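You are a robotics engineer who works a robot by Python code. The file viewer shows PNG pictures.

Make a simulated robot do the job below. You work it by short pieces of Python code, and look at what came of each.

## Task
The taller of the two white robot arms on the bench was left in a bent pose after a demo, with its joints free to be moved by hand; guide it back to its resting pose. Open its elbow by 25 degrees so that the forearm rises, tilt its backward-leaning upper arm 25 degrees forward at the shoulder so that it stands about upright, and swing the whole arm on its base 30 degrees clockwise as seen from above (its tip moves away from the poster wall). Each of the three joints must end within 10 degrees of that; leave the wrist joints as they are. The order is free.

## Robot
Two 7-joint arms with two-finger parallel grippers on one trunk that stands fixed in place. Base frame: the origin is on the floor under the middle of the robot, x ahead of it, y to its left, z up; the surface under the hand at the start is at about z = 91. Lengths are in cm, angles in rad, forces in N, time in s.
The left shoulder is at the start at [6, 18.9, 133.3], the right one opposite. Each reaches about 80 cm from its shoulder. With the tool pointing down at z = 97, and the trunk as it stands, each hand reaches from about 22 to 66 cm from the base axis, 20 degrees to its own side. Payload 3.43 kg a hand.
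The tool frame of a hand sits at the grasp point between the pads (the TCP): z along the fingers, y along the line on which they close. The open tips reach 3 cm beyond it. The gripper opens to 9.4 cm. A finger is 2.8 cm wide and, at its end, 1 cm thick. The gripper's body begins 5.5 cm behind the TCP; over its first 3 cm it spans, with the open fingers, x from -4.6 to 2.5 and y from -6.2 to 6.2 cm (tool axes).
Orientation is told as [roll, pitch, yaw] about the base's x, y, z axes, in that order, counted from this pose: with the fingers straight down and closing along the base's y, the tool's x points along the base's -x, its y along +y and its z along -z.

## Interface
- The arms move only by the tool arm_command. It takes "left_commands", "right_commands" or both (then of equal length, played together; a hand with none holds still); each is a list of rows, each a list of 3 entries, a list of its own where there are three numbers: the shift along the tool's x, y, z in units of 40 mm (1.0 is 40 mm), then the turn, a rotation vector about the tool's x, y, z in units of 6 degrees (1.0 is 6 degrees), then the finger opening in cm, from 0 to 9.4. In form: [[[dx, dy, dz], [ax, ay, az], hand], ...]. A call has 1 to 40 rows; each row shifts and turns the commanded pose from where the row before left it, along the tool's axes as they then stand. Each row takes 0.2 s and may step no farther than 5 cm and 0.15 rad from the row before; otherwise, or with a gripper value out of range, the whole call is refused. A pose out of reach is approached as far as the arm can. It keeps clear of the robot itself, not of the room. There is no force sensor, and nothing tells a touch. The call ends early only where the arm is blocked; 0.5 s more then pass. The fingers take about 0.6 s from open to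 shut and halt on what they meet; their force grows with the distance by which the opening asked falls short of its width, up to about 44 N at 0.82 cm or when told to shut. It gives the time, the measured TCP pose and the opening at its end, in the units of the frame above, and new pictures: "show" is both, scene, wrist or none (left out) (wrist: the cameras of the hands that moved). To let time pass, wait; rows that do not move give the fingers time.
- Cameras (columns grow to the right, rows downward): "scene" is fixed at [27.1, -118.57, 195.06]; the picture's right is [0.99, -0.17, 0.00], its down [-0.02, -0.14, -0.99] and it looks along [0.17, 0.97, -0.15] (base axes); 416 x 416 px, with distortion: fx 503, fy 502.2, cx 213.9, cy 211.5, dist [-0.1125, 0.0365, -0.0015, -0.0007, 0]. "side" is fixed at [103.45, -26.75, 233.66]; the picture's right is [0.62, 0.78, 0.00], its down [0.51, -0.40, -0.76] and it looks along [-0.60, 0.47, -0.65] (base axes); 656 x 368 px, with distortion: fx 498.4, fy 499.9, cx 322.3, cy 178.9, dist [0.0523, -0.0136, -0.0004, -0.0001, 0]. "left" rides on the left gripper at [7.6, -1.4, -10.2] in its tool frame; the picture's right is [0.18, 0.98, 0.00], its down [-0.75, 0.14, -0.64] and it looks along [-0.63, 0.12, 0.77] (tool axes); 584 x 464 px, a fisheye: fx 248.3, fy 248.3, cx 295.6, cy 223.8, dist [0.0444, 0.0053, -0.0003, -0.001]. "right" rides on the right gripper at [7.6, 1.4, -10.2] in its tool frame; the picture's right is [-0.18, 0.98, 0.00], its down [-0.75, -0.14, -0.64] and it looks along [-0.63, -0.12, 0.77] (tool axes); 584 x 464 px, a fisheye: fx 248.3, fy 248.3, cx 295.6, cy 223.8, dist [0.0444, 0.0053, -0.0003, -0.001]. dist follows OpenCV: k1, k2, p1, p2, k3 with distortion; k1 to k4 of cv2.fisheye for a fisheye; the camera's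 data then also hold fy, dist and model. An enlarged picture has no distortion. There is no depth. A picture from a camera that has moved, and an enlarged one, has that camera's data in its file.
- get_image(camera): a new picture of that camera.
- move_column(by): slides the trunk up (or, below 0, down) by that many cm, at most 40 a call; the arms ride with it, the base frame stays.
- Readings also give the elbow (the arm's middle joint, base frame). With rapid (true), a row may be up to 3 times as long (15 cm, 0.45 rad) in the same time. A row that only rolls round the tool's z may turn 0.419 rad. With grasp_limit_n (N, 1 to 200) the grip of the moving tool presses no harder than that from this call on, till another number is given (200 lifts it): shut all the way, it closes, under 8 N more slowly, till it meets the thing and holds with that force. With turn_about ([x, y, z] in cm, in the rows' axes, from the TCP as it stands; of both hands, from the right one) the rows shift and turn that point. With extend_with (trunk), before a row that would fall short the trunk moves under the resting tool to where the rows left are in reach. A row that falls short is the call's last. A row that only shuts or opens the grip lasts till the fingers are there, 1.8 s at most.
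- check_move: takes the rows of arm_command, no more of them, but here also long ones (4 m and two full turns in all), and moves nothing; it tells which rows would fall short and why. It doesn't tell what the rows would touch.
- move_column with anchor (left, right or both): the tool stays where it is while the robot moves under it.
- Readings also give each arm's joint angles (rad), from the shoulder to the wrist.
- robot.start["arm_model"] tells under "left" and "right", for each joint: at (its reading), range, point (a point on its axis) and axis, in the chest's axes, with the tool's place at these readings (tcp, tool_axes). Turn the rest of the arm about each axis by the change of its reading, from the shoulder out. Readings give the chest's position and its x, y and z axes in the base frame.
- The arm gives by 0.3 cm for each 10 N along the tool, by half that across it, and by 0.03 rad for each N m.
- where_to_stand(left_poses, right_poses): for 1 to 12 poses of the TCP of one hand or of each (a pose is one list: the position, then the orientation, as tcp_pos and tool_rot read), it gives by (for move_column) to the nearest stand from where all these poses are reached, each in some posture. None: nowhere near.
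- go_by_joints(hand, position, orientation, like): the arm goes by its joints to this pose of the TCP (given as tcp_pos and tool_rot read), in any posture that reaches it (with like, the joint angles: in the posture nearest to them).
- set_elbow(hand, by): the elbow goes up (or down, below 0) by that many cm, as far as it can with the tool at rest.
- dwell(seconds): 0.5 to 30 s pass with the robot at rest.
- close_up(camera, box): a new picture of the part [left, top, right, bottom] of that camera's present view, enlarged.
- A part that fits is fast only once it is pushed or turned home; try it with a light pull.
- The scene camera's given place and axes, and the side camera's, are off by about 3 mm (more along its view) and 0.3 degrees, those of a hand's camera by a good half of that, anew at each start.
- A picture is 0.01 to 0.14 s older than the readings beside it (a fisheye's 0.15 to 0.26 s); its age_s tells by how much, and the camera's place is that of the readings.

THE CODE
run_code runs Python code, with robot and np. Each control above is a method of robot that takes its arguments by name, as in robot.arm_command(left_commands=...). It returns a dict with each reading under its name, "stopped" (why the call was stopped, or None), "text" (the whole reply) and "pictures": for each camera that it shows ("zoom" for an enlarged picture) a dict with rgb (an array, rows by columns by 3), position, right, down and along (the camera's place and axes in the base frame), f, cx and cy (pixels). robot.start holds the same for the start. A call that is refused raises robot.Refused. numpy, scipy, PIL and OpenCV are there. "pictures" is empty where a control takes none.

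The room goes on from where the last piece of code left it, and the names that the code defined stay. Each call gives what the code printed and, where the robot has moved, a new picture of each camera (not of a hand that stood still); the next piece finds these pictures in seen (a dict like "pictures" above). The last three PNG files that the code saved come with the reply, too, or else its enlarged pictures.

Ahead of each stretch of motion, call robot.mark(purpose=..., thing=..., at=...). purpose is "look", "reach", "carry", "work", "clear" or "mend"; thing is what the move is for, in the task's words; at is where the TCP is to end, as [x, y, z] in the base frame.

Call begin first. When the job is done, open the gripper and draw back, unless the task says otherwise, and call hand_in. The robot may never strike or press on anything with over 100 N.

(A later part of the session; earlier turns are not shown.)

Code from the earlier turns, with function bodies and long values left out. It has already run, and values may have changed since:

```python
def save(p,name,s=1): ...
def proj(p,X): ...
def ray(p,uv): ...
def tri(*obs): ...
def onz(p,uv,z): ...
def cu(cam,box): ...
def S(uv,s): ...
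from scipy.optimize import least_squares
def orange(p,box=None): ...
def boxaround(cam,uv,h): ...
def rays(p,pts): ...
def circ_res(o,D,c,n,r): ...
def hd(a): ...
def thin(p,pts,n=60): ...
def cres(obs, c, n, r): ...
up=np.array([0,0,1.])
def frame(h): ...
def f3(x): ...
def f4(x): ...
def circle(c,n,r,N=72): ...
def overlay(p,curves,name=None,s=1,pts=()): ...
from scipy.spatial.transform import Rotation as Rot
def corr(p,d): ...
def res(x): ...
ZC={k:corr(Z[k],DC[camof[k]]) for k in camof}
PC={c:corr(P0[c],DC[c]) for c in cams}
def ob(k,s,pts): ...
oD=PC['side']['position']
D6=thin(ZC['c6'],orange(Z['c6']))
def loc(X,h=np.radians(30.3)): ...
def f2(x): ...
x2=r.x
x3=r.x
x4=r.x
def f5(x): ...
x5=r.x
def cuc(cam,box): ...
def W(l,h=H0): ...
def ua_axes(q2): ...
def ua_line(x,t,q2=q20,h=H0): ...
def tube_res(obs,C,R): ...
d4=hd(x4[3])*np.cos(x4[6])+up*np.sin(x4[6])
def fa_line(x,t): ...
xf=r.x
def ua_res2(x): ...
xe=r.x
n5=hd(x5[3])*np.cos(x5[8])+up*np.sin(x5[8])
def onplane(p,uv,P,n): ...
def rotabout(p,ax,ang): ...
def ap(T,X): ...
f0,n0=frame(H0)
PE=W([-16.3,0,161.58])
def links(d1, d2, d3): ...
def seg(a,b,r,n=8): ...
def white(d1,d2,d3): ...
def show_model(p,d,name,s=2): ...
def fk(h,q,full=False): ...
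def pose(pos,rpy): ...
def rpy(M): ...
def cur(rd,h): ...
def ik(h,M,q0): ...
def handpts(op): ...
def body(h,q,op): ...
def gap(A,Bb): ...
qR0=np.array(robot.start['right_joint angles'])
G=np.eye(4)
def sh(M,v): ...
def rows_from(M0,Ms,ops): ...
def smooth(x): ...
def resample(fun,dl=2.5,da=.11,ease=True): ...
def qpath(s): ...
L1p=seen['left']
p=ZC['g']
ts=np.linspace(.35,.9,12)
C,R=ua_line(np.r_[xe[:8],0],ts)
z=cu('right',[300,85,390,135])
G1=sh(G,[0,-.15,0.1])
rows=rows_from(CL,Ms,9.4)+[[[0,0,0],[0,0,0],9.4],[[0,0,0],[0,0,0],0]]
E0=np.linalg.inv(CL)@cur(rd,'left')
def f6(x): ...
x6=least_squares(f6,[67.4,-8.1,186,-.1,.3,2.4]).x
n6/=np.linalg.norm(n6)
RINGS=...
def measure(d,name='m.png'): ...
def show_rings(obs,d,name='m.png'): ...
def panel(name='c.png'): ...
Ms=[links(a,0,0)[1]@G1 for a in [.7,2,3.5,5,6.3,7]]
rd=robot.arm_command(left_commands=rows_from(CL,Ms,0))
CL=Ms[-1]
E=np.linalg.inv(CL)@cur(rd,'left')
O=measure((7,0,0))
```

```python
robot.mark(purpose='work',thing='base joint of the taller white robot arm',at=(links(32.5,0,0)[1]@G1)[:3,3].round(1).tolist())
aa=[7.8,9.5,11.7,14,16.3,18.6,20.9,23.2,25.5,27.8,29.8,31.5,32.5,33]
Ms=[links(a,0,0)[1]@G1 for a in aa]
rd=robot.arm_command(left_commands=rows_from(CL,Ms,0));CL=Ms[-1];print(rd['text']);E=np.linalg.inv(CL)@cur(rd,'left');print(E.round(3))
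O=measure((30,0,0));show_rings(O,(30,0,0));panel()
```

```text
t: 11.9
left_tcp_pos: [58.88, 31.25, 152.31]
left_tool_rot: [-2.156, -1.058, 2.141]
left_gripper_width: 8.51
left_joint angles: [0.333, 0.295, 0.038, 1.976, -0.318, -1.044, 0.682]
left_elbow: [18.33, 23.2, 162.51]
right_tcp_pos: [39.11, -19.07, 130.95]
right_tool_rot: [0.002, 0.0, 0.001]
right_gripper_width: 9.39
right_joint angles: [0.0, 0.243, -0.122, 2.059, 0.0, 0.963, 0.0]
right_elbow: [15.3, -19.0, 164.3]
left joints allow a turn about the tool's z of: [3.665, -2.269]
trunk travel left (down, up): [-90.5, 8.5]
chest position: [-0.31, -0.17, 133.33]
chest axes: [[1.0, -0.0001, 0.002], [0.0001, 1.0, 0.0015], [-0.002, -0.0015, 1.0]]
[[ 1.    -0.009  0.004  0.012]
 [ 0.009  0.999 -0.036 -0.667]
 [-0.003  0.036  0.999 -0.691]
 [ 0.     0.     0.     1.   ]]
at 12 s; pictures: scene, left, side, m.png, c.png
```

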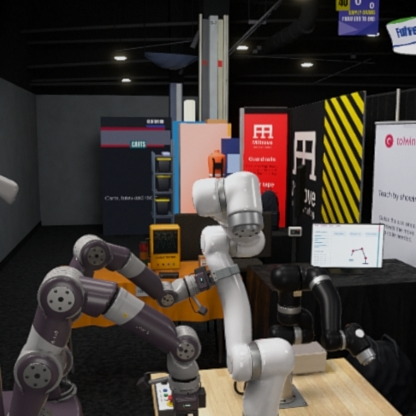

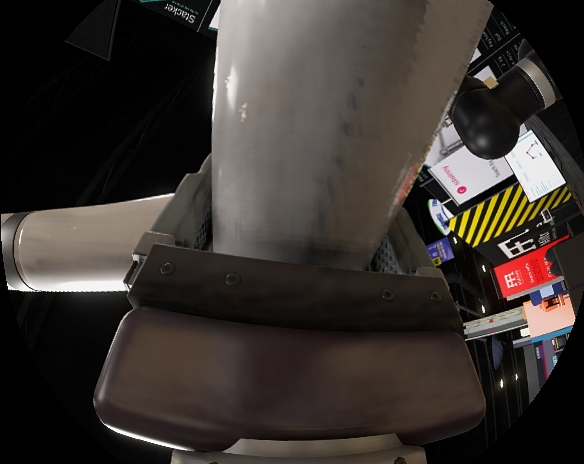

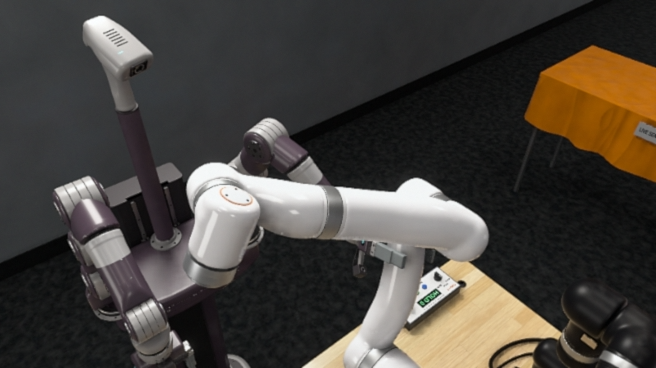

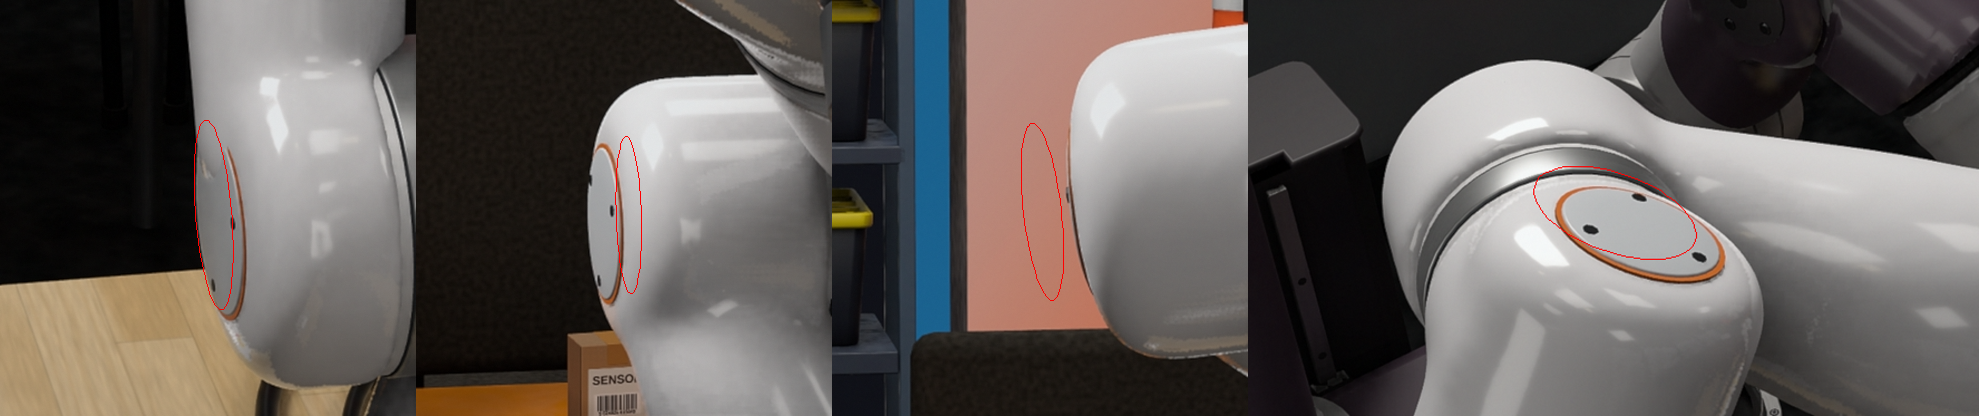

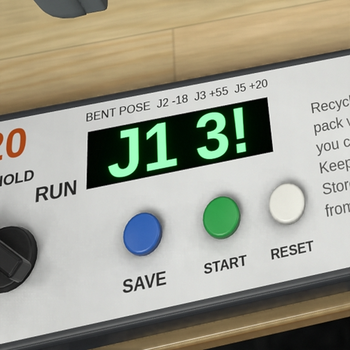

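```python
Gn=np.linalg.inv(links(27,0,0)[1])@cur(rd,'left');print((np.linalg.inv(G1)@Gn).round(3))
def blend(A,Bm,s):
    M=np.eye(4);M[:3,3]=A[:3,3]*(1-s)+Bm[:3,3]*s;M[:3,:3]=A[:3,:3]@Rot.from_rotvec(Rot.from_matrix(A[:3,:3].T@Bm[:3,:3]).as_rotvec()*s).as_matrix();return M
M1=[links(a,0,0)[1]@G1 for a in [34,35.3,36.2,36.4]]
Gp=np.linalg.inv(links(30,0,0)[1])@M1[-1]
Gq=sh(Gn,[0,0,.15])
bb=[.8,2.5,4.8,7.4,10,12.6,15.2,17.8,20.3,22.5,24.2,25.3,25.8]
M2=[links(30,b,0)[1]@blend(Gp,Gq,smooth(b/9)) for b in bb]
rows=rows_from(CL,M1+M2,0)
c=robot.check_move(left_commands=rows);print(c['text'])
print(min(gap(body('right',qR0,9.4),white(30,b,0)) for b in bb))
robot.mark(purpose='work',thing='base joint, then shoulder of the taller white robot arm',at=M2[-1][:3,3].round(1).tolist())
rd=robot.arm_command(left_commands=rows);CL=M2[-1];print(rd['text']);E=np.linalg.inv(CL)@cur(rd,'left');print(E.round(3))
O=measure((30,25,0));show_rings(O,(30,25,0));panel()
```

```text
[[ 0.999  0.021  0.046 -0.022]
 [-0.015  0.992 -0.127  0.155]
 [-0.048  0.126  0.991  0.55 ]
 [ 0.     0.     0.     1.   ]]
every row is in reach
6.681395176414019
t: 15.6
left_tcp_pos: [59.63, 19.82, 154.99]
left_tool_rot: [3.015, -1.325, -3.128]
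left_gripper_width: 8.52
left_joint angles: [0.093, 0.199, 0.031, 1.983, -0.258, -0.908, 0.18]
left_elbow: [16.21, 19.71, 163.58]
right_tcp_pos: [39.51, -18.84, 130.78]
right_tool_rot: [-0.001, 0.001, -0.001]
right_gripper_width: 9.39
right_joint angles: [0.0, 0.243, -0.12, 2.059, 0.0, 0.962, 0.0]
right_elbow: [15.3, -19.0, 164.3]
left joints allow a turn about the tool's z of: [3.142, -2.793]
trunk travel left (down, up): [-90.5, 8.5]
chest position: [0.27, 0.23, 133.35]
chest axes: [[1.0, 0.0, -0.001], [0.0, 1.0, -0.0012], [0.001, 0.0012, 1.0]]
[[ 1.    -0.008 -0.002 -0.028]
 [ 0.008  1.     0.009  0.031]
 [ 0.002 -0.009  1.    -0.054]
 [ 0.     0.     0.     1.   ]]
at 16 s; pictures: scene, right, left, side, m.png, c.png
```

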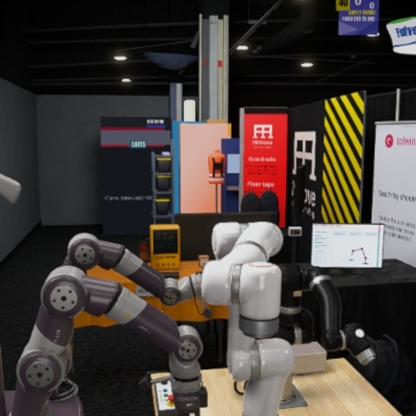

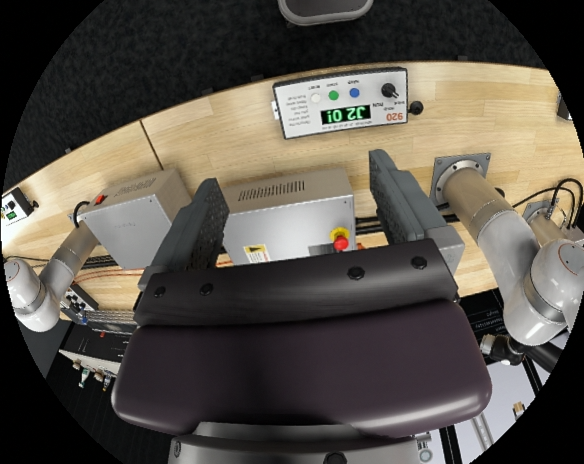

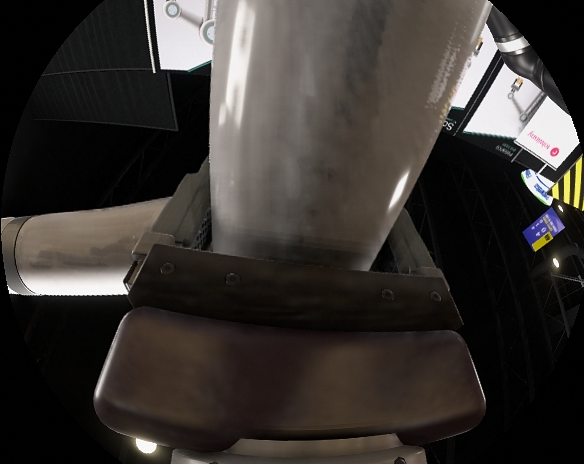

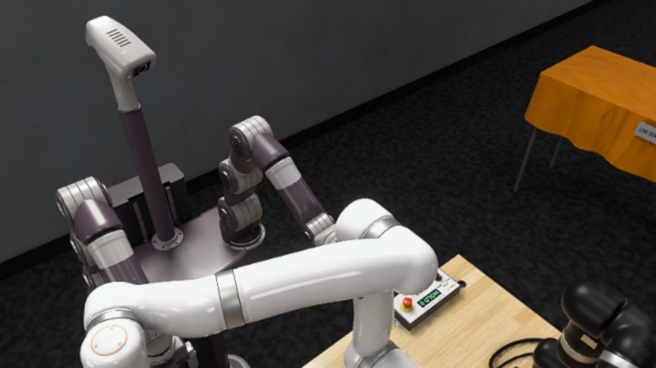

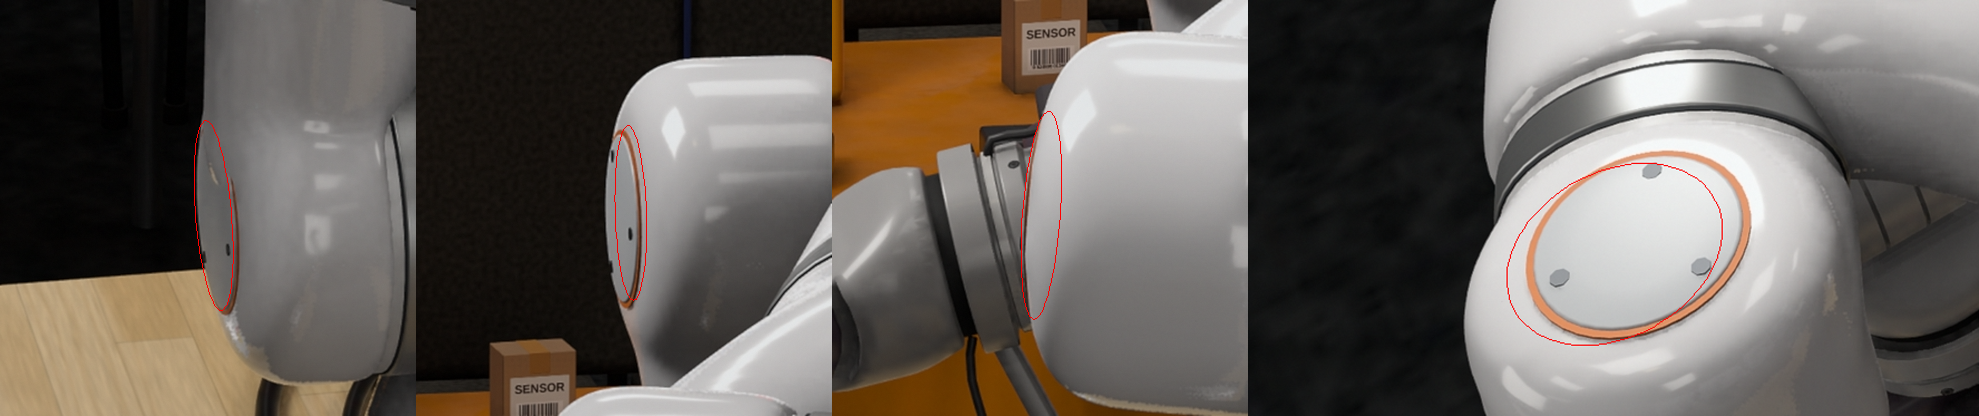

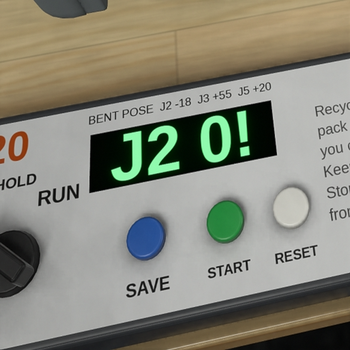

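```python
T3=links(30,25.3,0)[2]
Cc,Rc=fa_line(xf,np.array([7.5]));Cc=ap(T3,Cc[0]);PEn=ap(T3,PE);nn=T3[:3,:3]@n0
v=np.cross(-nn,Cc-PEn);lever=np.linalg.norm(v);v/=lever;print(Cc,v,lever,Rc)
Pc=Cc-v*Rc[0]
hdg=np.radians(-15);pit=np.radians(45)
zt=hd(hdg)*np.cos(pit)+up*np.sin(pit);yt=hd(hdg+np.pi/2);xt=np.cross(yt,zt)
K=np.eye(4);K[:3,:3]=np.c_[xt,yt,zt];K[:3,3]=Pc-K[:3,:3]@np.array([-.9,0,2.8]);print(K.round(2))
def lift(a): return links(30,25.3,a)[2]@np.linalg.inv(T3)@K
PK=lift(0);PK[:3,3]+=np.array([-1,0,-3.0])
qR=np.array(rd['right_joint angles']);qLn=np.array(rd['left_joint angles'])
qk,e=ik('right',PK,np.array([-.4,.2,0,2.1,.5,-1.4,0]));print(qk.round(2),e)
q=qk
for a in [0,10,20,28]:
    q,e=ik('right',lift(a),q);bd=body('right',q,0);print(a,q.round(2),round(e,3),gap(bd,white(30,25,a)).round(2),gap(bd[72:],white(30,25,a)).round(2),gap(bd,body('left',qLn,8.5)).round(1))
def qpathR(s):
    q=qR+(qk-qR)*s
    w=1-(1-s)**2
    q[:4]=qR[:4]+(qk[:4]-qR[:4])*w+np.array([0,-.1,0,.15])*np.sin(np.pi*s)
    vv=smooth((s-.40)/.60)
    q[4]=qk[4]*vv;q[0]=qk[0]*smooth(s*1.1)
    return q
for s in np.linspace(0,1,11):
    bd=body('right',qpathR(s),max(0,9.4*(1-2*s)));print(round(s,1),fk('right',qpathR(s))[:3,3].round(0),fk('right',qpathR(s),True)[1][5].round(0),gap(bd,white(30,25,0)).round(1),gap(bd,body('left',qLn,8.5)).round(1))
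```

```text
[ 57.49568751  -2.87696693 166.40905441] [-0.00025266  0.04825312  0.99883511] 23.14100864979296 [4.44942092]
[[  0.68   0.26   0.68  56.2 ]
 [ -0.18   0.97  -0.18  -2.74]
 [ -0.71   0.     0.71 159.35]
 [  0.     0.     0.     1.  ]]
[-0.51  0.53  0.02  1.83  0.53 -1.73 -0.52] 0.00012959354161944315
0 [-0.5   0.52 -0.03  1.78  0.51 -1.63 -0.56] 0.0 -0.08 6.62 8.7
10 [-0.43  0.44 -0.06  1.8   0.34 -1.5  -0.66] 0.0 -0.04 6.64 10.3
20 [-0.37  0.38 -0.1   1.79  0.19 -1.33 -0.74] 0.0 -0.01 6.67 11.7
28 [-0.33  0.35 -0.14  1.75  0.07 -1.18 -0.79] 0.0 0.02 6.69 13.0
0.0 [ 39. -19. 131.] [ 39. -19. 151.] 7.0 27.1
0.1 [ 44. -18. 130.] [ 40. -18. 150.] 7.9 27.0
0.2 [ 49. -16. 130.] [ 40. -17. 148.] 9.0 25.9
0.3 [ 53. -13. 131.] [ 40. -14. 147.] 10.2 22.8
0.4 [ 56.  -8. 133.] [ 40. -12. 146.] 11.6 19.0
0.5 [ 58.  -3. 137.] [ 40.  -9. 145.] 12.9 15.0
0.6 [ 59.   0. 141.] [ 40.  -6. 144.] 13.0 10.7
0.7 [ 59.   2. 145.] [ 39.  -3. 143.] 11.3 7.8
0.8 [ 59.   1. 149.] [ 40.  -1. 143.] 10.1 7.1
0.9 [ 58.  -1. 153.] [ 40.   0. 142.] 6.8 8.2
1.0 [ 55.  -3. 156.] [ 41.   1. 142.] 3.0 8.9
at 16 s; pictures: none, as the robot has not moved
```

```python
Ms,sv=resample(lambda s:fk('right',qpathR(s)),3.2,.13)
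ops=np.clip(9.4*(1-sv*1.7),0,9.4)
CR=pose([39.48,-18.97,130.76],[0.001,0.001,0])
rowsB=rows_from(CR,Ms,ops);print(len(rowsB))
c=robot.check_move(right_commands=rowsB+rows_from(Ms[-1],[lift(0),lift(10),lift(20),lift(28)],0));print(c['text'])
if c['text'].startswith('every row'):
    robot.mark(purpose='reach',thing='forearm of the taller white robot arm',at=PK[:3,3].round(1).tolist())
    rd=robot.arm_command(right_commands=rowsB);CR=Ms[-1];print(rd['text']);print((np.linalg.inv(CR)@cur(rd,'right')).round(3))
    p=robot.get_image(camera='right')['pictures']['right']
    Cf_,Rf_=fa_line(xf,np.linspace(0,25,6))
    overlay(p,[ap(T3,circle(c_,d4,r_)) for c_,r_ in zip(Cf_,Rf_)]+[circle(Pc,up,.3)],'a.png',2)
```

```text
23
every row is in reach
t: 22.5
left_tcp_pos: [59.79, 19.74, 154.95]
left_tool_rot: [3.015, -1.326, -3.135]
left_gripper_width: 8.52
left_joint angles: [0.093, 0.316, -0.208, 2.094, -0.267, -0.901, 0.188]
left_elbow: [16.16, 19.83, 163.32]
right_tcp_pos: [58.12, -0.06, 152.37]
right_tool_rot: [-2.964, -1.065, 2.92]
right_gripper_width: 0.04
right_joint angles: [-0.513, -0.262, 1.623, 0.538, -2.574, 0.972, 2.426]
right_elbow: [16.7, -13.03, 148.16]
right hand out of reach, approached as far as the arm can: row 20 (row 20: joint 3, 6 at its end (1 is at the shoulder); short by 1.5 cm and 0.105 rad)
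right joints allow a turn about the tool's z of: [0.524, -5.411]
trunk travel left (down, up): [-90.5, 8.5]
chest position: [0.22, 0.11, 132.9]
chest axes: [[1.0, 0.0, -0.0015], [0.0, 1.0, -0.0011], [0.0015, 0.0011, 1.0]]
[[ 0.961 -0.077  0.266  4.317]
 [ 0.019  0.977  0.211  3.349]
 [-0.276 -0.198  0.941 -1.309]
 [ 0.     0.     0.     1.   ]]
at 22 s; pictures: scene, right, side, a.png
```

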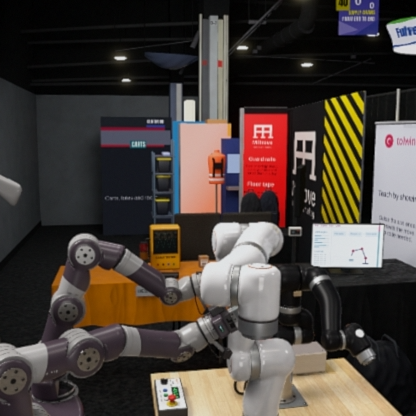

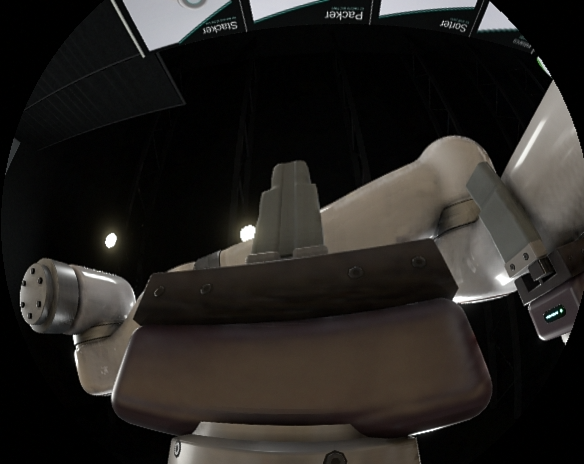

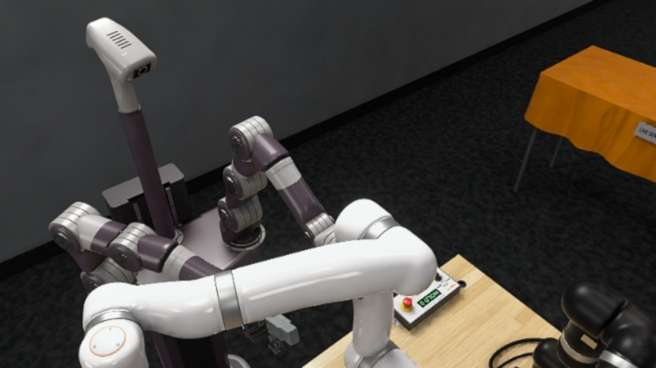

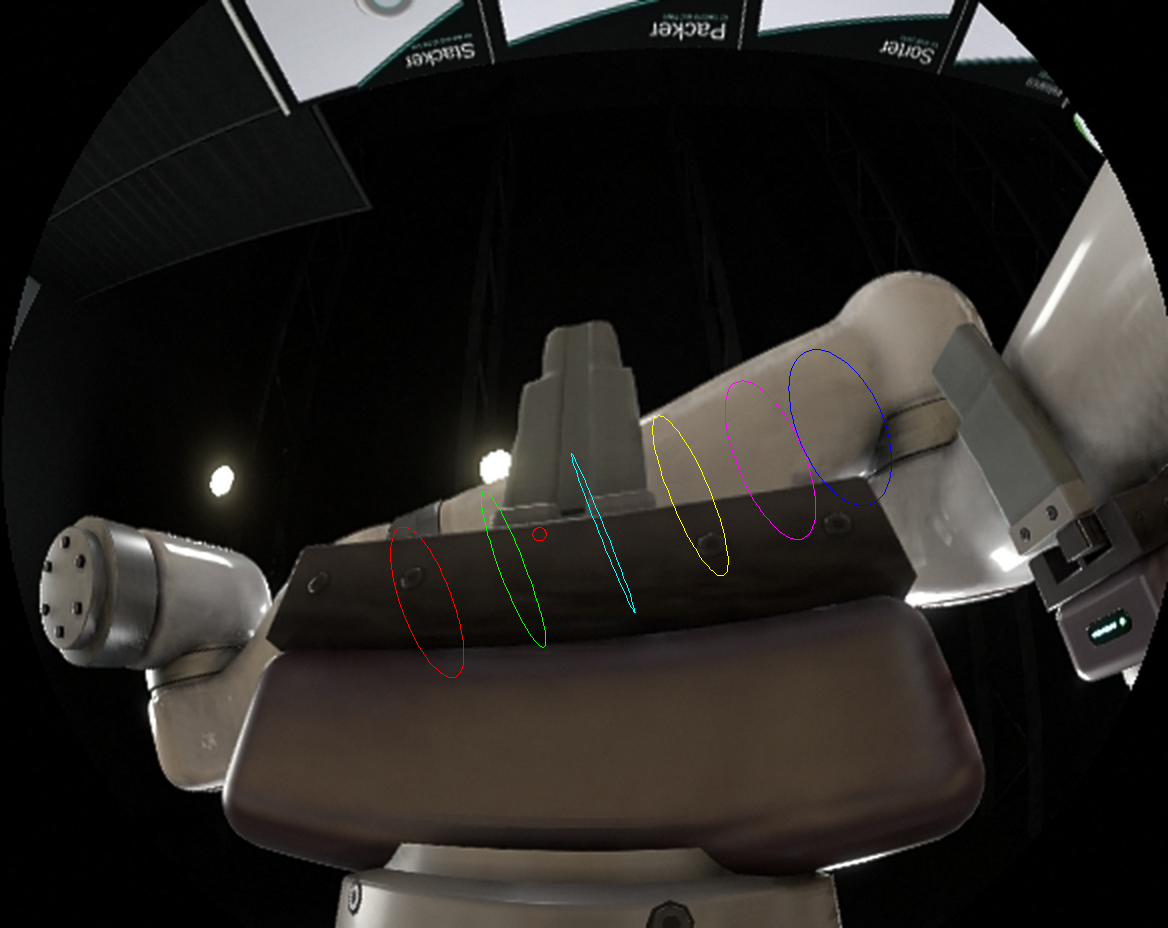

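```python
qR=np.array(rd['right_joint angles']);MR=cur(rd,'right');print(MR.round(2),np.degrees(np.arcsin(MR[2,2])),np.degrees(np.arctan2(MR[1,2],MR[0,2])))
def mk(hdg,pit,roll=0):
    hdg,pit=np.radians([hdg,pit]);zt=hd(hdg)*np.cos(pit)+up*np.sin(pit);yt=hd(hdg+np.pi/2);xt=np.cross(yt,zt)
    K=np.eye(4);K[:3,:3]=np.c_[xt,yt,zt]@Rot.from_rotvec([0,0,np.radians(roll)]).as_matrix();K[:3,3]=Pc-K[:3,:3]@np.array([-.9,0,2.6]);return K
for hg,pt in [(-4,28),(-10,28),(-15,28),(-4,33),(-10,33)]:
    K=mk(hg,pt);PK=lift(0);PK[:3,3]+=[0,0,-2.5];q=qR;print(hg,pt)
    for a,M in [(-1,PK)]+[(a,lift(a)) for a in(0,10,20,28)]:
        q,e=ik('right',M,q);bd=body('right',q,0);a=max(a,0)
        print('  ',a,q.round(2),round(e,3),gap(bd,white(30,25,a)).round(2),gap(bd[72:],white(30,25,a)).round(2),gap(bd,body('left',qLn,8.5)).round(1))
    print(robot.check_move(right_commands=rows_from(MR,[PK]+[lift(a) for a in(0,7,14,21,28)],0))['text'])
```

```text
[[  0.47   0.07   0.88  58.12]
 [ -0.11   0.99  -0.02  -0.06]
 [ -0.87  -0.09   0.48 152.37]
 [  0.     0.     0.     1.  ]] 28.482078082224675 -1.1016550998923098
-4 28
   0 [-0.49 -0.31  1.24  1.01 -2.55  0.96  2.51] 1.353 2.12 4.54 10.6
   0 [-0.49 -0.31  1.17  1.04 -2.53  0.96  2.49] 0.549 -0.23 3.52 10.6
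   10 [-0.44 -0.31  1.02  1.14 -2.65  0.87  2.41] 0.0 -0.1 4.05 12.0
   20 [-0.4  -0.31  0.93  1.11 -2.74  0.69  2.3 ] 0.0 -0.07 4.07 13.5
   28 [-0.38 -0.28  0.84  1.06 -2.8   0.54  2.21] 0.0 -0.04 4.09 14.8
right hand would fall short: row 1, 2, 3 (row 1: joint 2, 6 at its end (1 is at the shoulder); short by 4.8 cm and 0.052 rad; another posture of the arm reaches the last pose; with extend_with the robot looks for a place from which the rows are in reach)
-10 28
   0 [-0.55 -0.31  1.66  0.38 -2.33  0.96  2.2 ] 1.176 2.25 5.74 8.8
   0 [-0.54 -0.31  1.46  0.6  -2.34  0.96  2.22] 0.956 -0.2 4.02 9.2
   10 [-0.49 -0.31  1.13  0.99 -2.51  0.92  2.23] 0.0 -0.09 4.72 11.2
   20 [-0.45 -0.31  1.03  0.98 -2.6   0.77  2.11] 0.0 -0.06 4.74 12.7
   28 [-0.43 -0.29  0.95  0.95 -2.64  0.63  2.01] 0.0 -0.04 4.76 13.9
right hand would fall short: row 1, 2, 3 (row 1: joint 2, 3, 6 at its end (1 is at the shoulder); short by 4.3 cm and 0.087 rad; another posture of the arm reaches the last pose; with extend_with the robot looks for a place from which the rows are in reach)
-15 28
   0 [-0.56 -0.31  1.66  0.35 -2.25  0.96  2.09] 1.266 2.06 5.53 8.6
   0 [-0.57 -0.31  1.66  0.28 -2.22  0.96  2.03] 0.319 -0.2 4.91 8.7
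   10 [-0.53 -0.31  1.66  0.17 -2.26  0.83  1.85] 0.692 -0.18 5.03 9.6
   20 [-0.49 -0.31  1.65  0.03 -2.26  0.63  1.65] 0.601 -0.17 5.0 11.3
   28 [-0.46 -0.31  1.58  0.03 -2.25  0.49  1.51] 0.269 -0.11 5.12 12.9
right hand would fall short: row 1, 2, 3, 4, 5, 6 (row 1: joint 2, 3, 6 at its end (1 is at the shoulder); short by 4.1 cm and 0.14 rad; another posture of the arm reaches the last pose; with extend_with the robot looks for a place from which the rows are in reach)
-4 33
   0 [-0.48 -0.31  1.66  0.44 -2.56  0.96  2.45] 1.456 2.17 5.57 10.0
   0 [-0.48 -0.31  1.49  0.62 -2.56  0.96  2.46] 1.236 -0.26 3.69 10.1
   10 [-0.42 -0.31  1.12  1.06 -2.75  0.94  2.48] 0.0 -0.13 4.48 12.0
   20 [-0.38 -0.31  1.01  1.05 -2.86  0.76  2.4 ] 0.137 -0.11 4.51 13.4
   28 [-0.37 -0.31  1.    0.92 -2.86  0.58  2.26] 0.786 -0.21 4.47 14.5
right hand would fall short: row 1, 2, 3, 4, 6 (row 1: joint 2, 3, 6 at its end (1 is at the shoulder); short by 4.3 cm and 0.07 rad; another posture of the arm reaches the last pose; with extend_with the robot looks for a place from which the rows are in reach)
-10 33
   0 [-0.51 -0.31  1.66  0.41 -2.44  0.96  2.3 ] 1.457 1.98 5.43 9.5
   0 [-0.52 -0.31  1.66  0.35 -2.42  0.96  2.25] 0.558 -0.23 4.66 9.4
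   10 [-0.46 -0.31  1.24  0.88 -2.61  0.96  2.3 ] 0.175 -0.17 4.94 11.2
   20 [-0.42 -0.31  1.11  0.93 -2.74  0.82  2.23] 0.0 -0.09 5.14 12.8
   28 [-0.39 -0.3   1.03  0.9  -2.82  0.68  2.17] 0.0 -0.06 5.16 14.0
right hand would fall short: row 1, 2, 3, 4, 5 (row 1: joint 2, 3, 6 at its end (1 is at the shoulder); short by 4.7 cm and 0.122 rad; another posture of the arm reaches the last pose; with extend_with the robot looks for a place from which the rows are in reach)
at 22 s; pictures: scene, side
```

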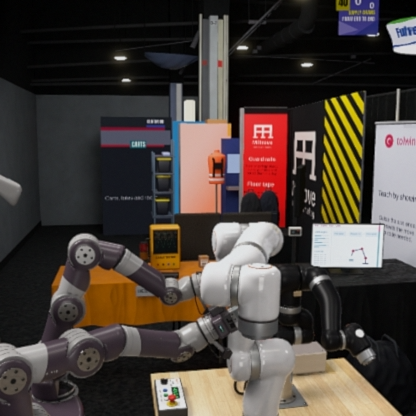

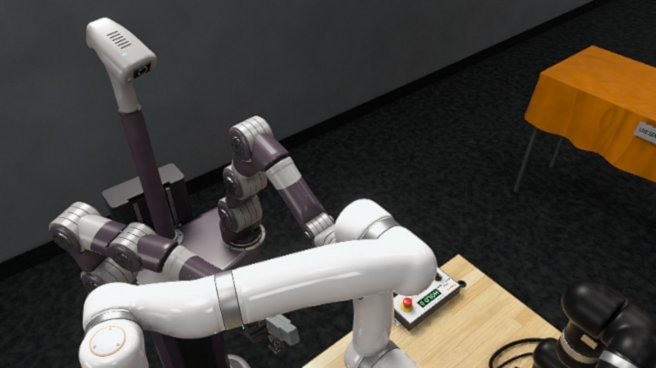

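```python
for hg,pt in [(0,20),(-5,20),(0,15),(-5,15),(-10,15),(-5,10)]:
    K=mk(hg,pt);PK=lift(0);PK[:3,3]+=[0,0,-2.5];q=qR;print(hg,pt)
    for a,M in [(-1,PK)]+[(a,lift(a)) for a in(0,14,28)]:
        q,e=ik('right',M,q);bd=body('right',q,0);a=max(a,0)
        print('  ',a,q.round(2),round(e,3),gap(bd,white(30,25,a)).round(2),gap(bd[72:],white(30,25,a)).round(2),gap(bd,body('left',qLn,8.5)).round(1))
    print(robot.check_move(right_commands=rows_from(MR,[PK]+[lift(a) for a in(0,7,14,21,28)],0))['text'])
```

```text
0 20
   0 [-0.48 -0.31  1.01  1.29 -2.55  0.9   2.57] 0.0 2.4 4.4 11.3
   0 [-0.48 -0.31  0.96  1.27 -2.51  0.84  2.51] 0.0 -0.09 2.8 11.2
   14 [-0.42 -0.31  0.82  1.24 -2.57  0.61  2.29] 0.0 -0.04 2.83 13.1
   28 [-0.4  -0.23  0.62  1.18 -2.52  0.39  1.97] 0.0 0.01 2.86 15.2
every row is in reach
-5 20
   0 [-0.53 -0.31  1.08  1.18 -2.41  0.94  2.42] 0.0 2.41 4.94 10.6
   0 [-0.53 -0.31  1.03  1.16 -2.37  0.89  2.36] 0.0 -0.08 3.46 10.6
   14 [-0.47 -0.31  0.9   1.16 -2.43  0.7   2.12] 0.0 -0.04 3.48 12.5
   28 [-0.45 -0.24  0.71  1.11 -2.39  0.49  1.81] 0.0 0.01 3.51 14.6
right hand would fall short: row 1 (row 1: joint 2, 6 at its end (1 is at the shoulder); short by 4.6 cm and 0.122 rad; another posture of the arm reaches the last pose; with extend_with the robot looks for a place from which the rows are in reach)
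0 15
   0 [-0.49 -0.31  0.93  1.34 -2.45  0.8   2.49] 0.0 2.34 3.79 11.4
   0 [-0.49 -0.31  0.87  1.32 -2.41  0.75  2.42] 0.0 -0.16 2.34 11.3
   14 [-0.44 -0.28  0.71  1.29 -2.39  0.55  2.11] 0.0 -0.11 2.36 13.1
   28 [-0.44 -0.15  0.44  1.26 -2.19  0.37  1.65] 0.0 -0.06 2.39 15.3
every row is in reach
-5 15
   0 [-0.54 -0.31  1.    1.23 -2.3   0.86  2.33] 0.0 2.34 4.37 10.7
   0 [-0.54 -0.3   0.94  1.21 -2.25  0.82  2.26] 0.0 -0.15 3.03 10.6
   14 [-0.49 -0.29  0.8   1.19 -2.25  0.65  1.96] 0.0 -0.11 3.05 12.5
   28 [-0.48 -0.18  0.57  1.16 -2.13  0.49  1.56] 0.0 -0.06 3.08 14.6
every row is in reach
-10 15
   0 [-0.58 -0.31  1.1   1.07 -2.17  0.93  2.18] 0.0 2.34 4.9 9.6
   0 [-0.58 -0.3   1.05  1.05 -2.12  0.89  2.11] 0.0 -0.15 3.65 9.6
   14 [-0.54 -0.29  0.91  1.05 -2.14  0.75  1.83] 0.0 -0.1 3.67 11.9
   28 [-0.52 -0.21  0.72  1.02 -2.09  0.61  1.48] 0.0 -0.06 3.69 14.0
every row is in reach
-5 10
   0 [-0.55 -0.31  0.94  1.25 -2.17  0.79  2.21] 0.0 2.27 3.78 10.7
   0 [-0.55 -0.3   0.88  1.22 -2.11  0.75  2.13] 0.0 -0.22 2.61 10.6
   14 [-0.51 -0.25  0.7   1.21 -2.04  0.62  1.77] 0.0 -0.17 2.63 12.5
   28 [-0.51 -0.12  0.46  1.17 -1.86  0.52  1.3 ] 0.0 -0.13 2.65 14.7
every row is in reach
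at 22 s; pictures: scene, side
```

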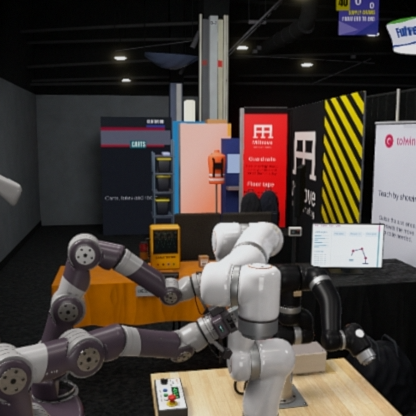

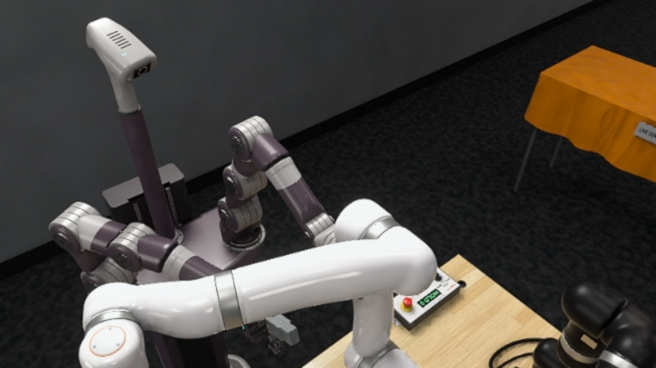

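```python
K=sh(mk(-6,14),[0.3,0,.4]);PK=lift(0);PK[:3,3]+=[0,0,-2.0]
def app(s):
    M=blend(MR,PK,s);M[:3,:3]=blend(MR,PK,min(1,s*1.25))[:3,:3];return M
Ms,sv=resample(app,2.2,.08)
q=qR
for M in Ms:
    q,e=ik('right',M,q);print(q.round(2),round(e,2),gap(body('right',q,0),white(30,25,0)).round(1))
rows=rows_from(MR,Ms,0)
c=robot.check_move(right_commands=rows+rows_from(PK,[lift(a) for a in(0,7,14,21,28)],0));print(c['text'])
if c['text'].startswith('every row'):
    robot.mark(purpose='reach',thing='forearm of the taller white robot arm',at=PK[:3,3].round(1).tolist())
    rd=robot.arm_command(right_commands=rows);CR=Ms[-1];print(rd['text']);print((np.linalg.inv(CR)@cur(rd,'right')).round(3))
    p=robot.get_image(camera='right')['pictures']['right']
    overlay(p,[ap(T3,circle(c_,d4,r_)) for c_,r_ in zip(Cf_,Rf_)]+[circle(Pc,up,.3)],'a.png',2)
```

```text
[-0.52 -0.26  1.62  0.54 -2.55  0.96  2.41] 0.0 7.1
[-0.52 -0.31  1.6   0.58 -2.48  0.92  2.37] 0.0 6.4
[-0.53 -0.31  1.4   0.83 -2.43  0.92  2.37] 0.0 5.4
[-0.54 -0.31  1.25  0.97 -2.35  0.9   2.34] 0.0 4.4
[-0.55 -0.31  1.14  1.06 -2.26  0.86  2.28] 0.0 3.4
[-0.55 -0.31  1.06  1.13 -2.24  0.85  2.26] 0.0 2.5
[-0.54 -0.31  1.03  1.16 -2.24  0.84  2.26] 0.0 2.0
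every row is in reach
t: 25.1
left_tcp_pos: [59.81, 19.71, 154.98]
left_tool_rot: [3.01, -1.323, -3.129]
left_gripper_width: 8.49
left_joint angles: [0.094, 0.318, -0.202, 2.091, -0.272, -0.904, 0.19]
left_elbow: [16.13, 19.71, 163.3]
right_tcp_pos: [55.47, -2.79, 157.99]
right_tool_rot: [-3.138, -1.33, 3.038]
right_gripper_width: 0.04
right_joint angles: [-0.545, -0.319, 1.007, 1.189, -2.241, 0.84, 2.262]
right_elbow: [12.68, -14.71, 158.08]
right joints allow a turn about the tool's z of: [0.698, -5.411]
trunk travel left (down, up): [-90.1, 8.9]
chest position: [0.18, 0.09, 132.92]
chest axes: [[1.0, 0.0, -0.0012], [0.0, 1.0, -0.0009], [0.0012, 0.0009, 1.0]]
[[ 1.    -0.     0.004  0.221]
 [ 0.     1.     0.005  0.088]
 [-0.004 -0.005  1.    -0.264]
 [ 0.     0.     0.     1.   ]]
at 25 s; pictures: scene, right, side, a.png
```

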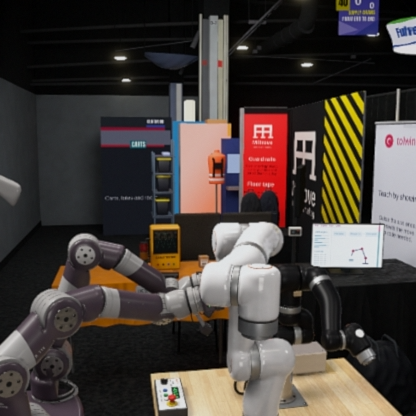

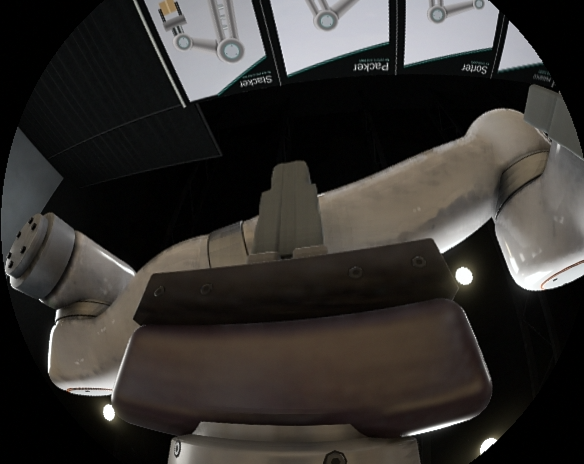

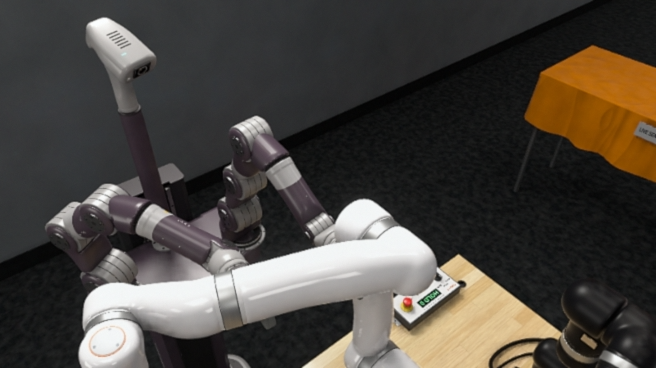

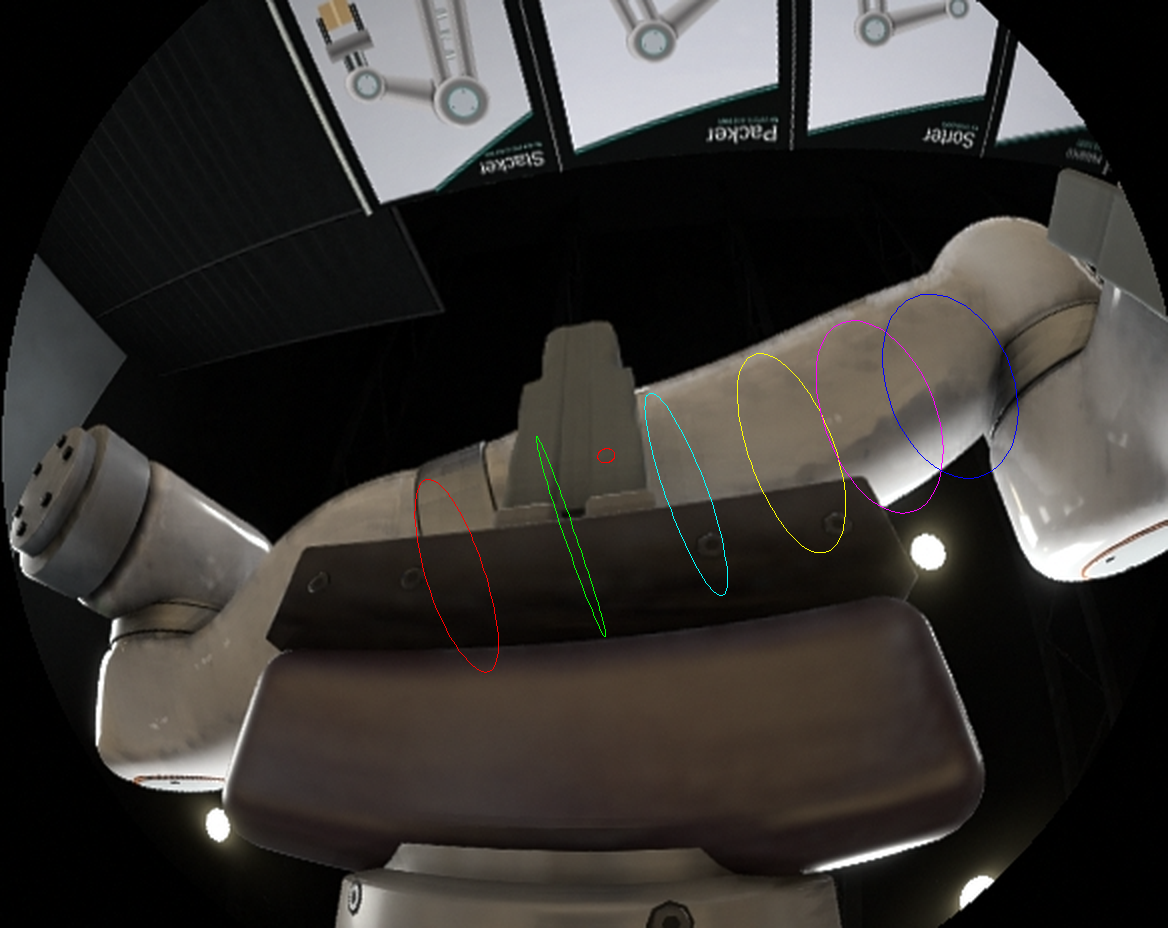

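```python
CR=cur(rd,'right');K=sh(K,[0,0,.35])
aa=[-3.8,-2,-.5,1,2.8,5,7.4,9.8,12.2,14.6,17,19.4,21.6,23.4,24.7,25.4]
Ms=[lift(a) for a in aa];rows=rows_from(CR,Ms,0)
c=robot.check_move(right_commands=rows);print(c['text'])
if c['text'].startswith('every row'):
    robot.mark(purpose='work',thing='elbow of the taller white robot arm',at=Ms[-1][:3,3].round(1).tolist())
    rd=robot.arm_command(right_commands=rows);CR=Ms[-1];print(rd['text']);print((np.linalg.inv(CR)@cur(rd,'right')).round(3));print((np.linalg.inv(CL)@cur(rd,'left')).round(3))
    O=measure((30,25,25));show_rings(O,(30,25,25))
```

```text
every row is in reach
t: 28.8
left_tcp_pos: [59.79, 19.76, 154.99]
left_tool_rot: [3.023, -1.323, -3.138]
left_gripper_width: 8.51
left_joint angles: [0.093, 0.286, -0.147, 2.066, -0.262, -0.904, 0.187]
left_elbow: [16.15, 19.89, 163.41]
right_tcp_pos: [56.22, -3.03, 170.9]
right_tool_rot: [-2.125, -1.046, 2.073]
right_gripper_width: 0.04
right_joint angles: [-0.475, -0.126, 0.487, 1.22, -2.138, 0.538, 1.62]
right_elbow: [12.24, -15.87, 162.52]
right joints allow a turn about the tool's z of: [1.571, -4.712]
trunk travel left (down, up): [-90.1, 8.9]
chest position: [0.23, 0.09, 132.94]
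chest axes: [[1.0, 0.0, -0.0016], [0.0, 1.0, -0.0009], [0.0016, 0.0009, 1.0]]
[[ 1.     0.     0.002  0.032]
 [-0.     1.    -0.002 -0.228]
 [-0.002  0.002  1.     0.245]
 [ 0.     0.     0.     1.   ]]
[[ 1.    -0.006 -0.004  0.011]
 [ 0.006  1.     0.008 -0.009]
 [ 0.004 -0.008  1.     0.107]
 [ 0.     0.     0.     1.   ]]
at 29 s; pictures: scene, right, side, m.png
```

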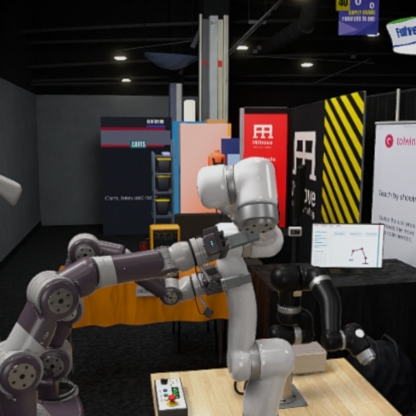

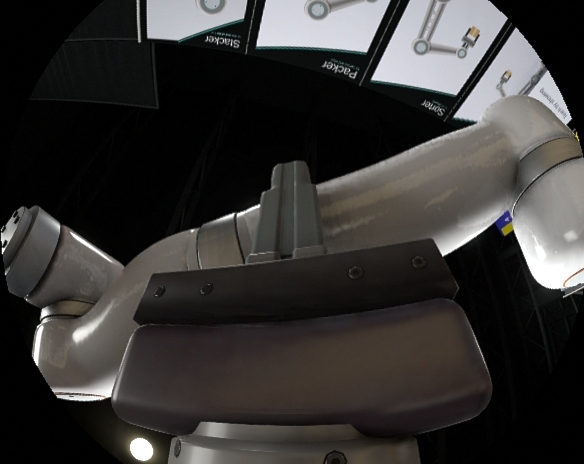

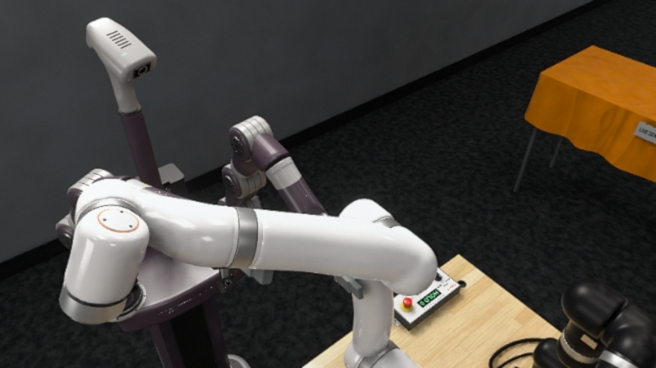

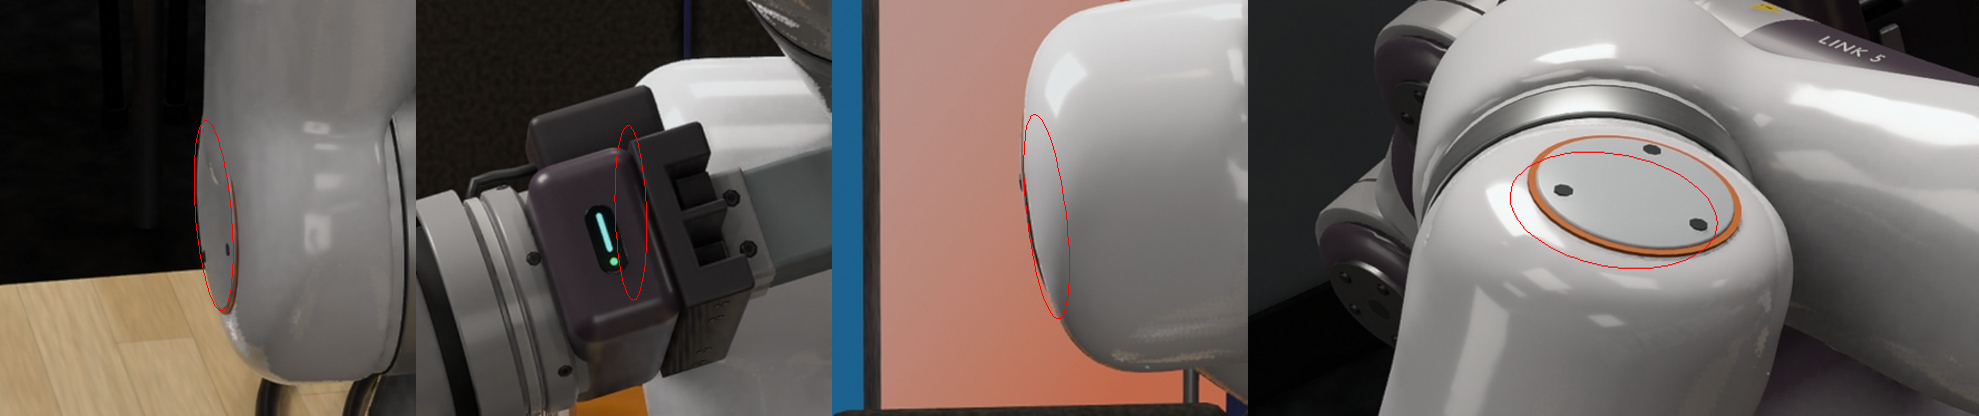

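```python
qR=np.array(rd['right_joint angles']);qLn=np.array(rd['left_joint angles']);CRm=cur(rd,'right')
N=12
bl=[0,0,0,0,.6,2.2,4.6,7.4,10.2,12.6,14.2,15]
MsL=[sh(CL,[0,0,-b]) for b in bl]
MsR=[];opR=[]
for i in range(N):
    s=(i+1)/N;M=sh(CRm,[3.5*smooth(s*2.2),0,-13.5*smooth((s-.12)/.88)]);M[1,3]-=3*smooth((s-.3)/.7)
    M[:3,:3]=M[:3,:3]@Rot.from_rotvec([0,np.radians(14)*smooth((s-.2)/.8),0]).as_matrix();MsR.append(M);opR.append(9.4*smooth((s-.3)/.6))
ql,qr=qLn,qR;ok=True
for a,b,o in zip(MsL,MsR,opR):
    ql,e1=ik('left',a,ql);qr,e2=ik('right',b,qr);A=body('left',ql,9.4);Bd=body('right',qr,o);Wt=white(30,25.3,26)
    print(b[:3,3].round(0),qr.round(2),round(e1+e2,2),gap(A,Wt).round(1),gap(Bd,Wt).round(1),gap(A,Bd).round(1))
rl=rows_from(CL,MsL,9.4);rr=rows_from(CRm,MsR,opR)
print(MsR[-1].round(2));print(robot.check_move(left_commands=rl,right_commands=rr)['text'])
```

```text
[ 56.  -3. 171.] [-0.47 -0.12  0.5   1.22 -2.16  0.54  1.65] 0.0 0.2 0.3 14.6
[ 56.  -3. 170.] [-0.46 -0.14  0.53  1.23 -2.2   0.54  1.69] 0.0 0.2 1.1 14.6
[ 56.  -4. 169.] [-0.45 -0.18  0.57  1.26 -2.24  0.56  1.74] 0.0 0.2 2.1 14.5
[ 55.  -4. 168.] [-0.46 -0.23  0.6   1.31 -2.24  0.58  1.76] 0.0 0.2 3.4 14.5
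[ 54.  -5. 167.] [-0.48 -0.28  0.61  1.38 -2.21  0.6   1.73] 0.0 0.5 4.5 14.9
[ 52.  -5. 166.] [-0.5  -0.31  0.55  1.48 -2.15  0.63  1.68] 0.0 0.5 5.6 15.4
[ 50.  -6. 166.] [-0.53 -0.31  0.44  1.62 -2.08  0.66  1.64] 0.0 0.6 6.7 16.1
[ 48.  -6. 165.] [-0.56 -0.31  0.33  1.74 -2.01  0.69  1.59] 0.0 1.7 7.9 16.8
[ 47.  -7. 165.] [-0.59 -0.31  0.23  1.84 -1.94  0.71  1.53] 0.0 3.8 9.0 17.6
[ 45.  -7. 165.] [-0.61 -0.31  0.15  1.91 -1.88  0.74  1.48] 0.0 5.8 10.0 18.2
[ 44.  -8. 164.] [-0.63 -0.31  0.1   1.96 -1.84  0.76  1.45] 0.0 7.2 10.7 18.7
[ 44.  -8. 164.] [-0.64 -0.31  0.08  1.98 -1.83  0.76  1.43] 0.0 8.0 11.0 18.9
[[  0.     0.11   0.99  44.04]
 [ -0.43   0.9   -0.1   -7.7 ]
 [ -0.9   -0.43   0.05 164.31]
 [  0.     0.     0.     1.  ]]
every row is in reach
at 29 s; pictures: scene, side
```

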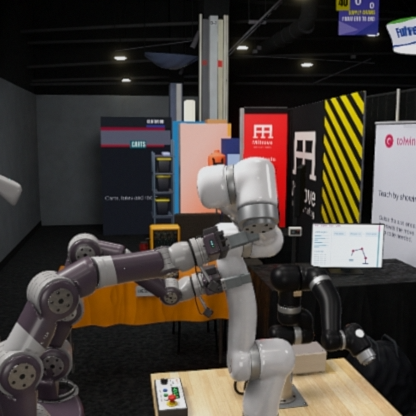

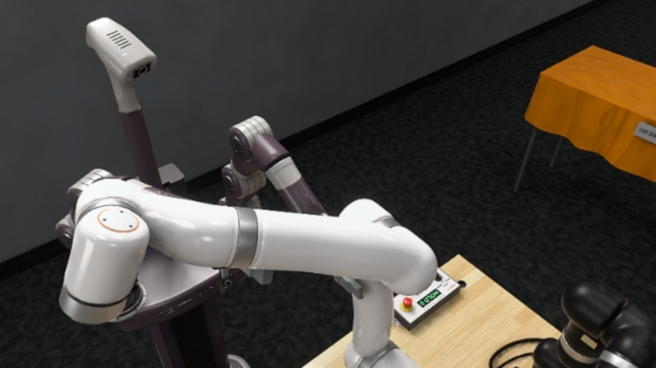

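```python
robot.mark(purpose='clear',thing='taller white robot arm',at=MsL[-1][:3,3].round(1).tolist())
rd=robot.arm_command(left_commands=rl,right_commands=rr);print(rd['text'])
O=measure((30,25,25));show_rings(O,(30,25,25))
```

```text
t: 33.7
left_tcp_pos: [45.07, 21.51, 151.32]
left_tool_rot: [3.028, -1.328, 3.132]
left_gripper_width: 9.38
left_joint angles: [0.262, -0.131, 0.021, 2.538, -0.415, -1.15, 0.248]
left_elbow: [5.65, 18.83, 164.85]
right_tcp_pos: [43.87, -7.52, 164.28]
right_tool_rot: [-1.681, -1.131, 1.576]
right_gripper_width: 9.38
right_joint angles: [-0.649, -0.302, 0.038, 1.991, -1.805, 0.768, 1.41]
right_elbow: [1.64, -22.54, 164.31]
left joints allow a turn about the tool's z of: [3.142, -2.618]
right joints allow a turn about the tool's z of: [1.571, -4.363]
trunk travel left (down, up): [-90.1, 8.9]
chest position: [0.11, -0.01, 132.75]
chest axes: [[1.0, 0.0, -0.0003], [0.0, 1.0, -0.0003], [0.0003, 0.0003, 1.0]]
at 34 s; pictures: scene, right, left, side, m.png
```

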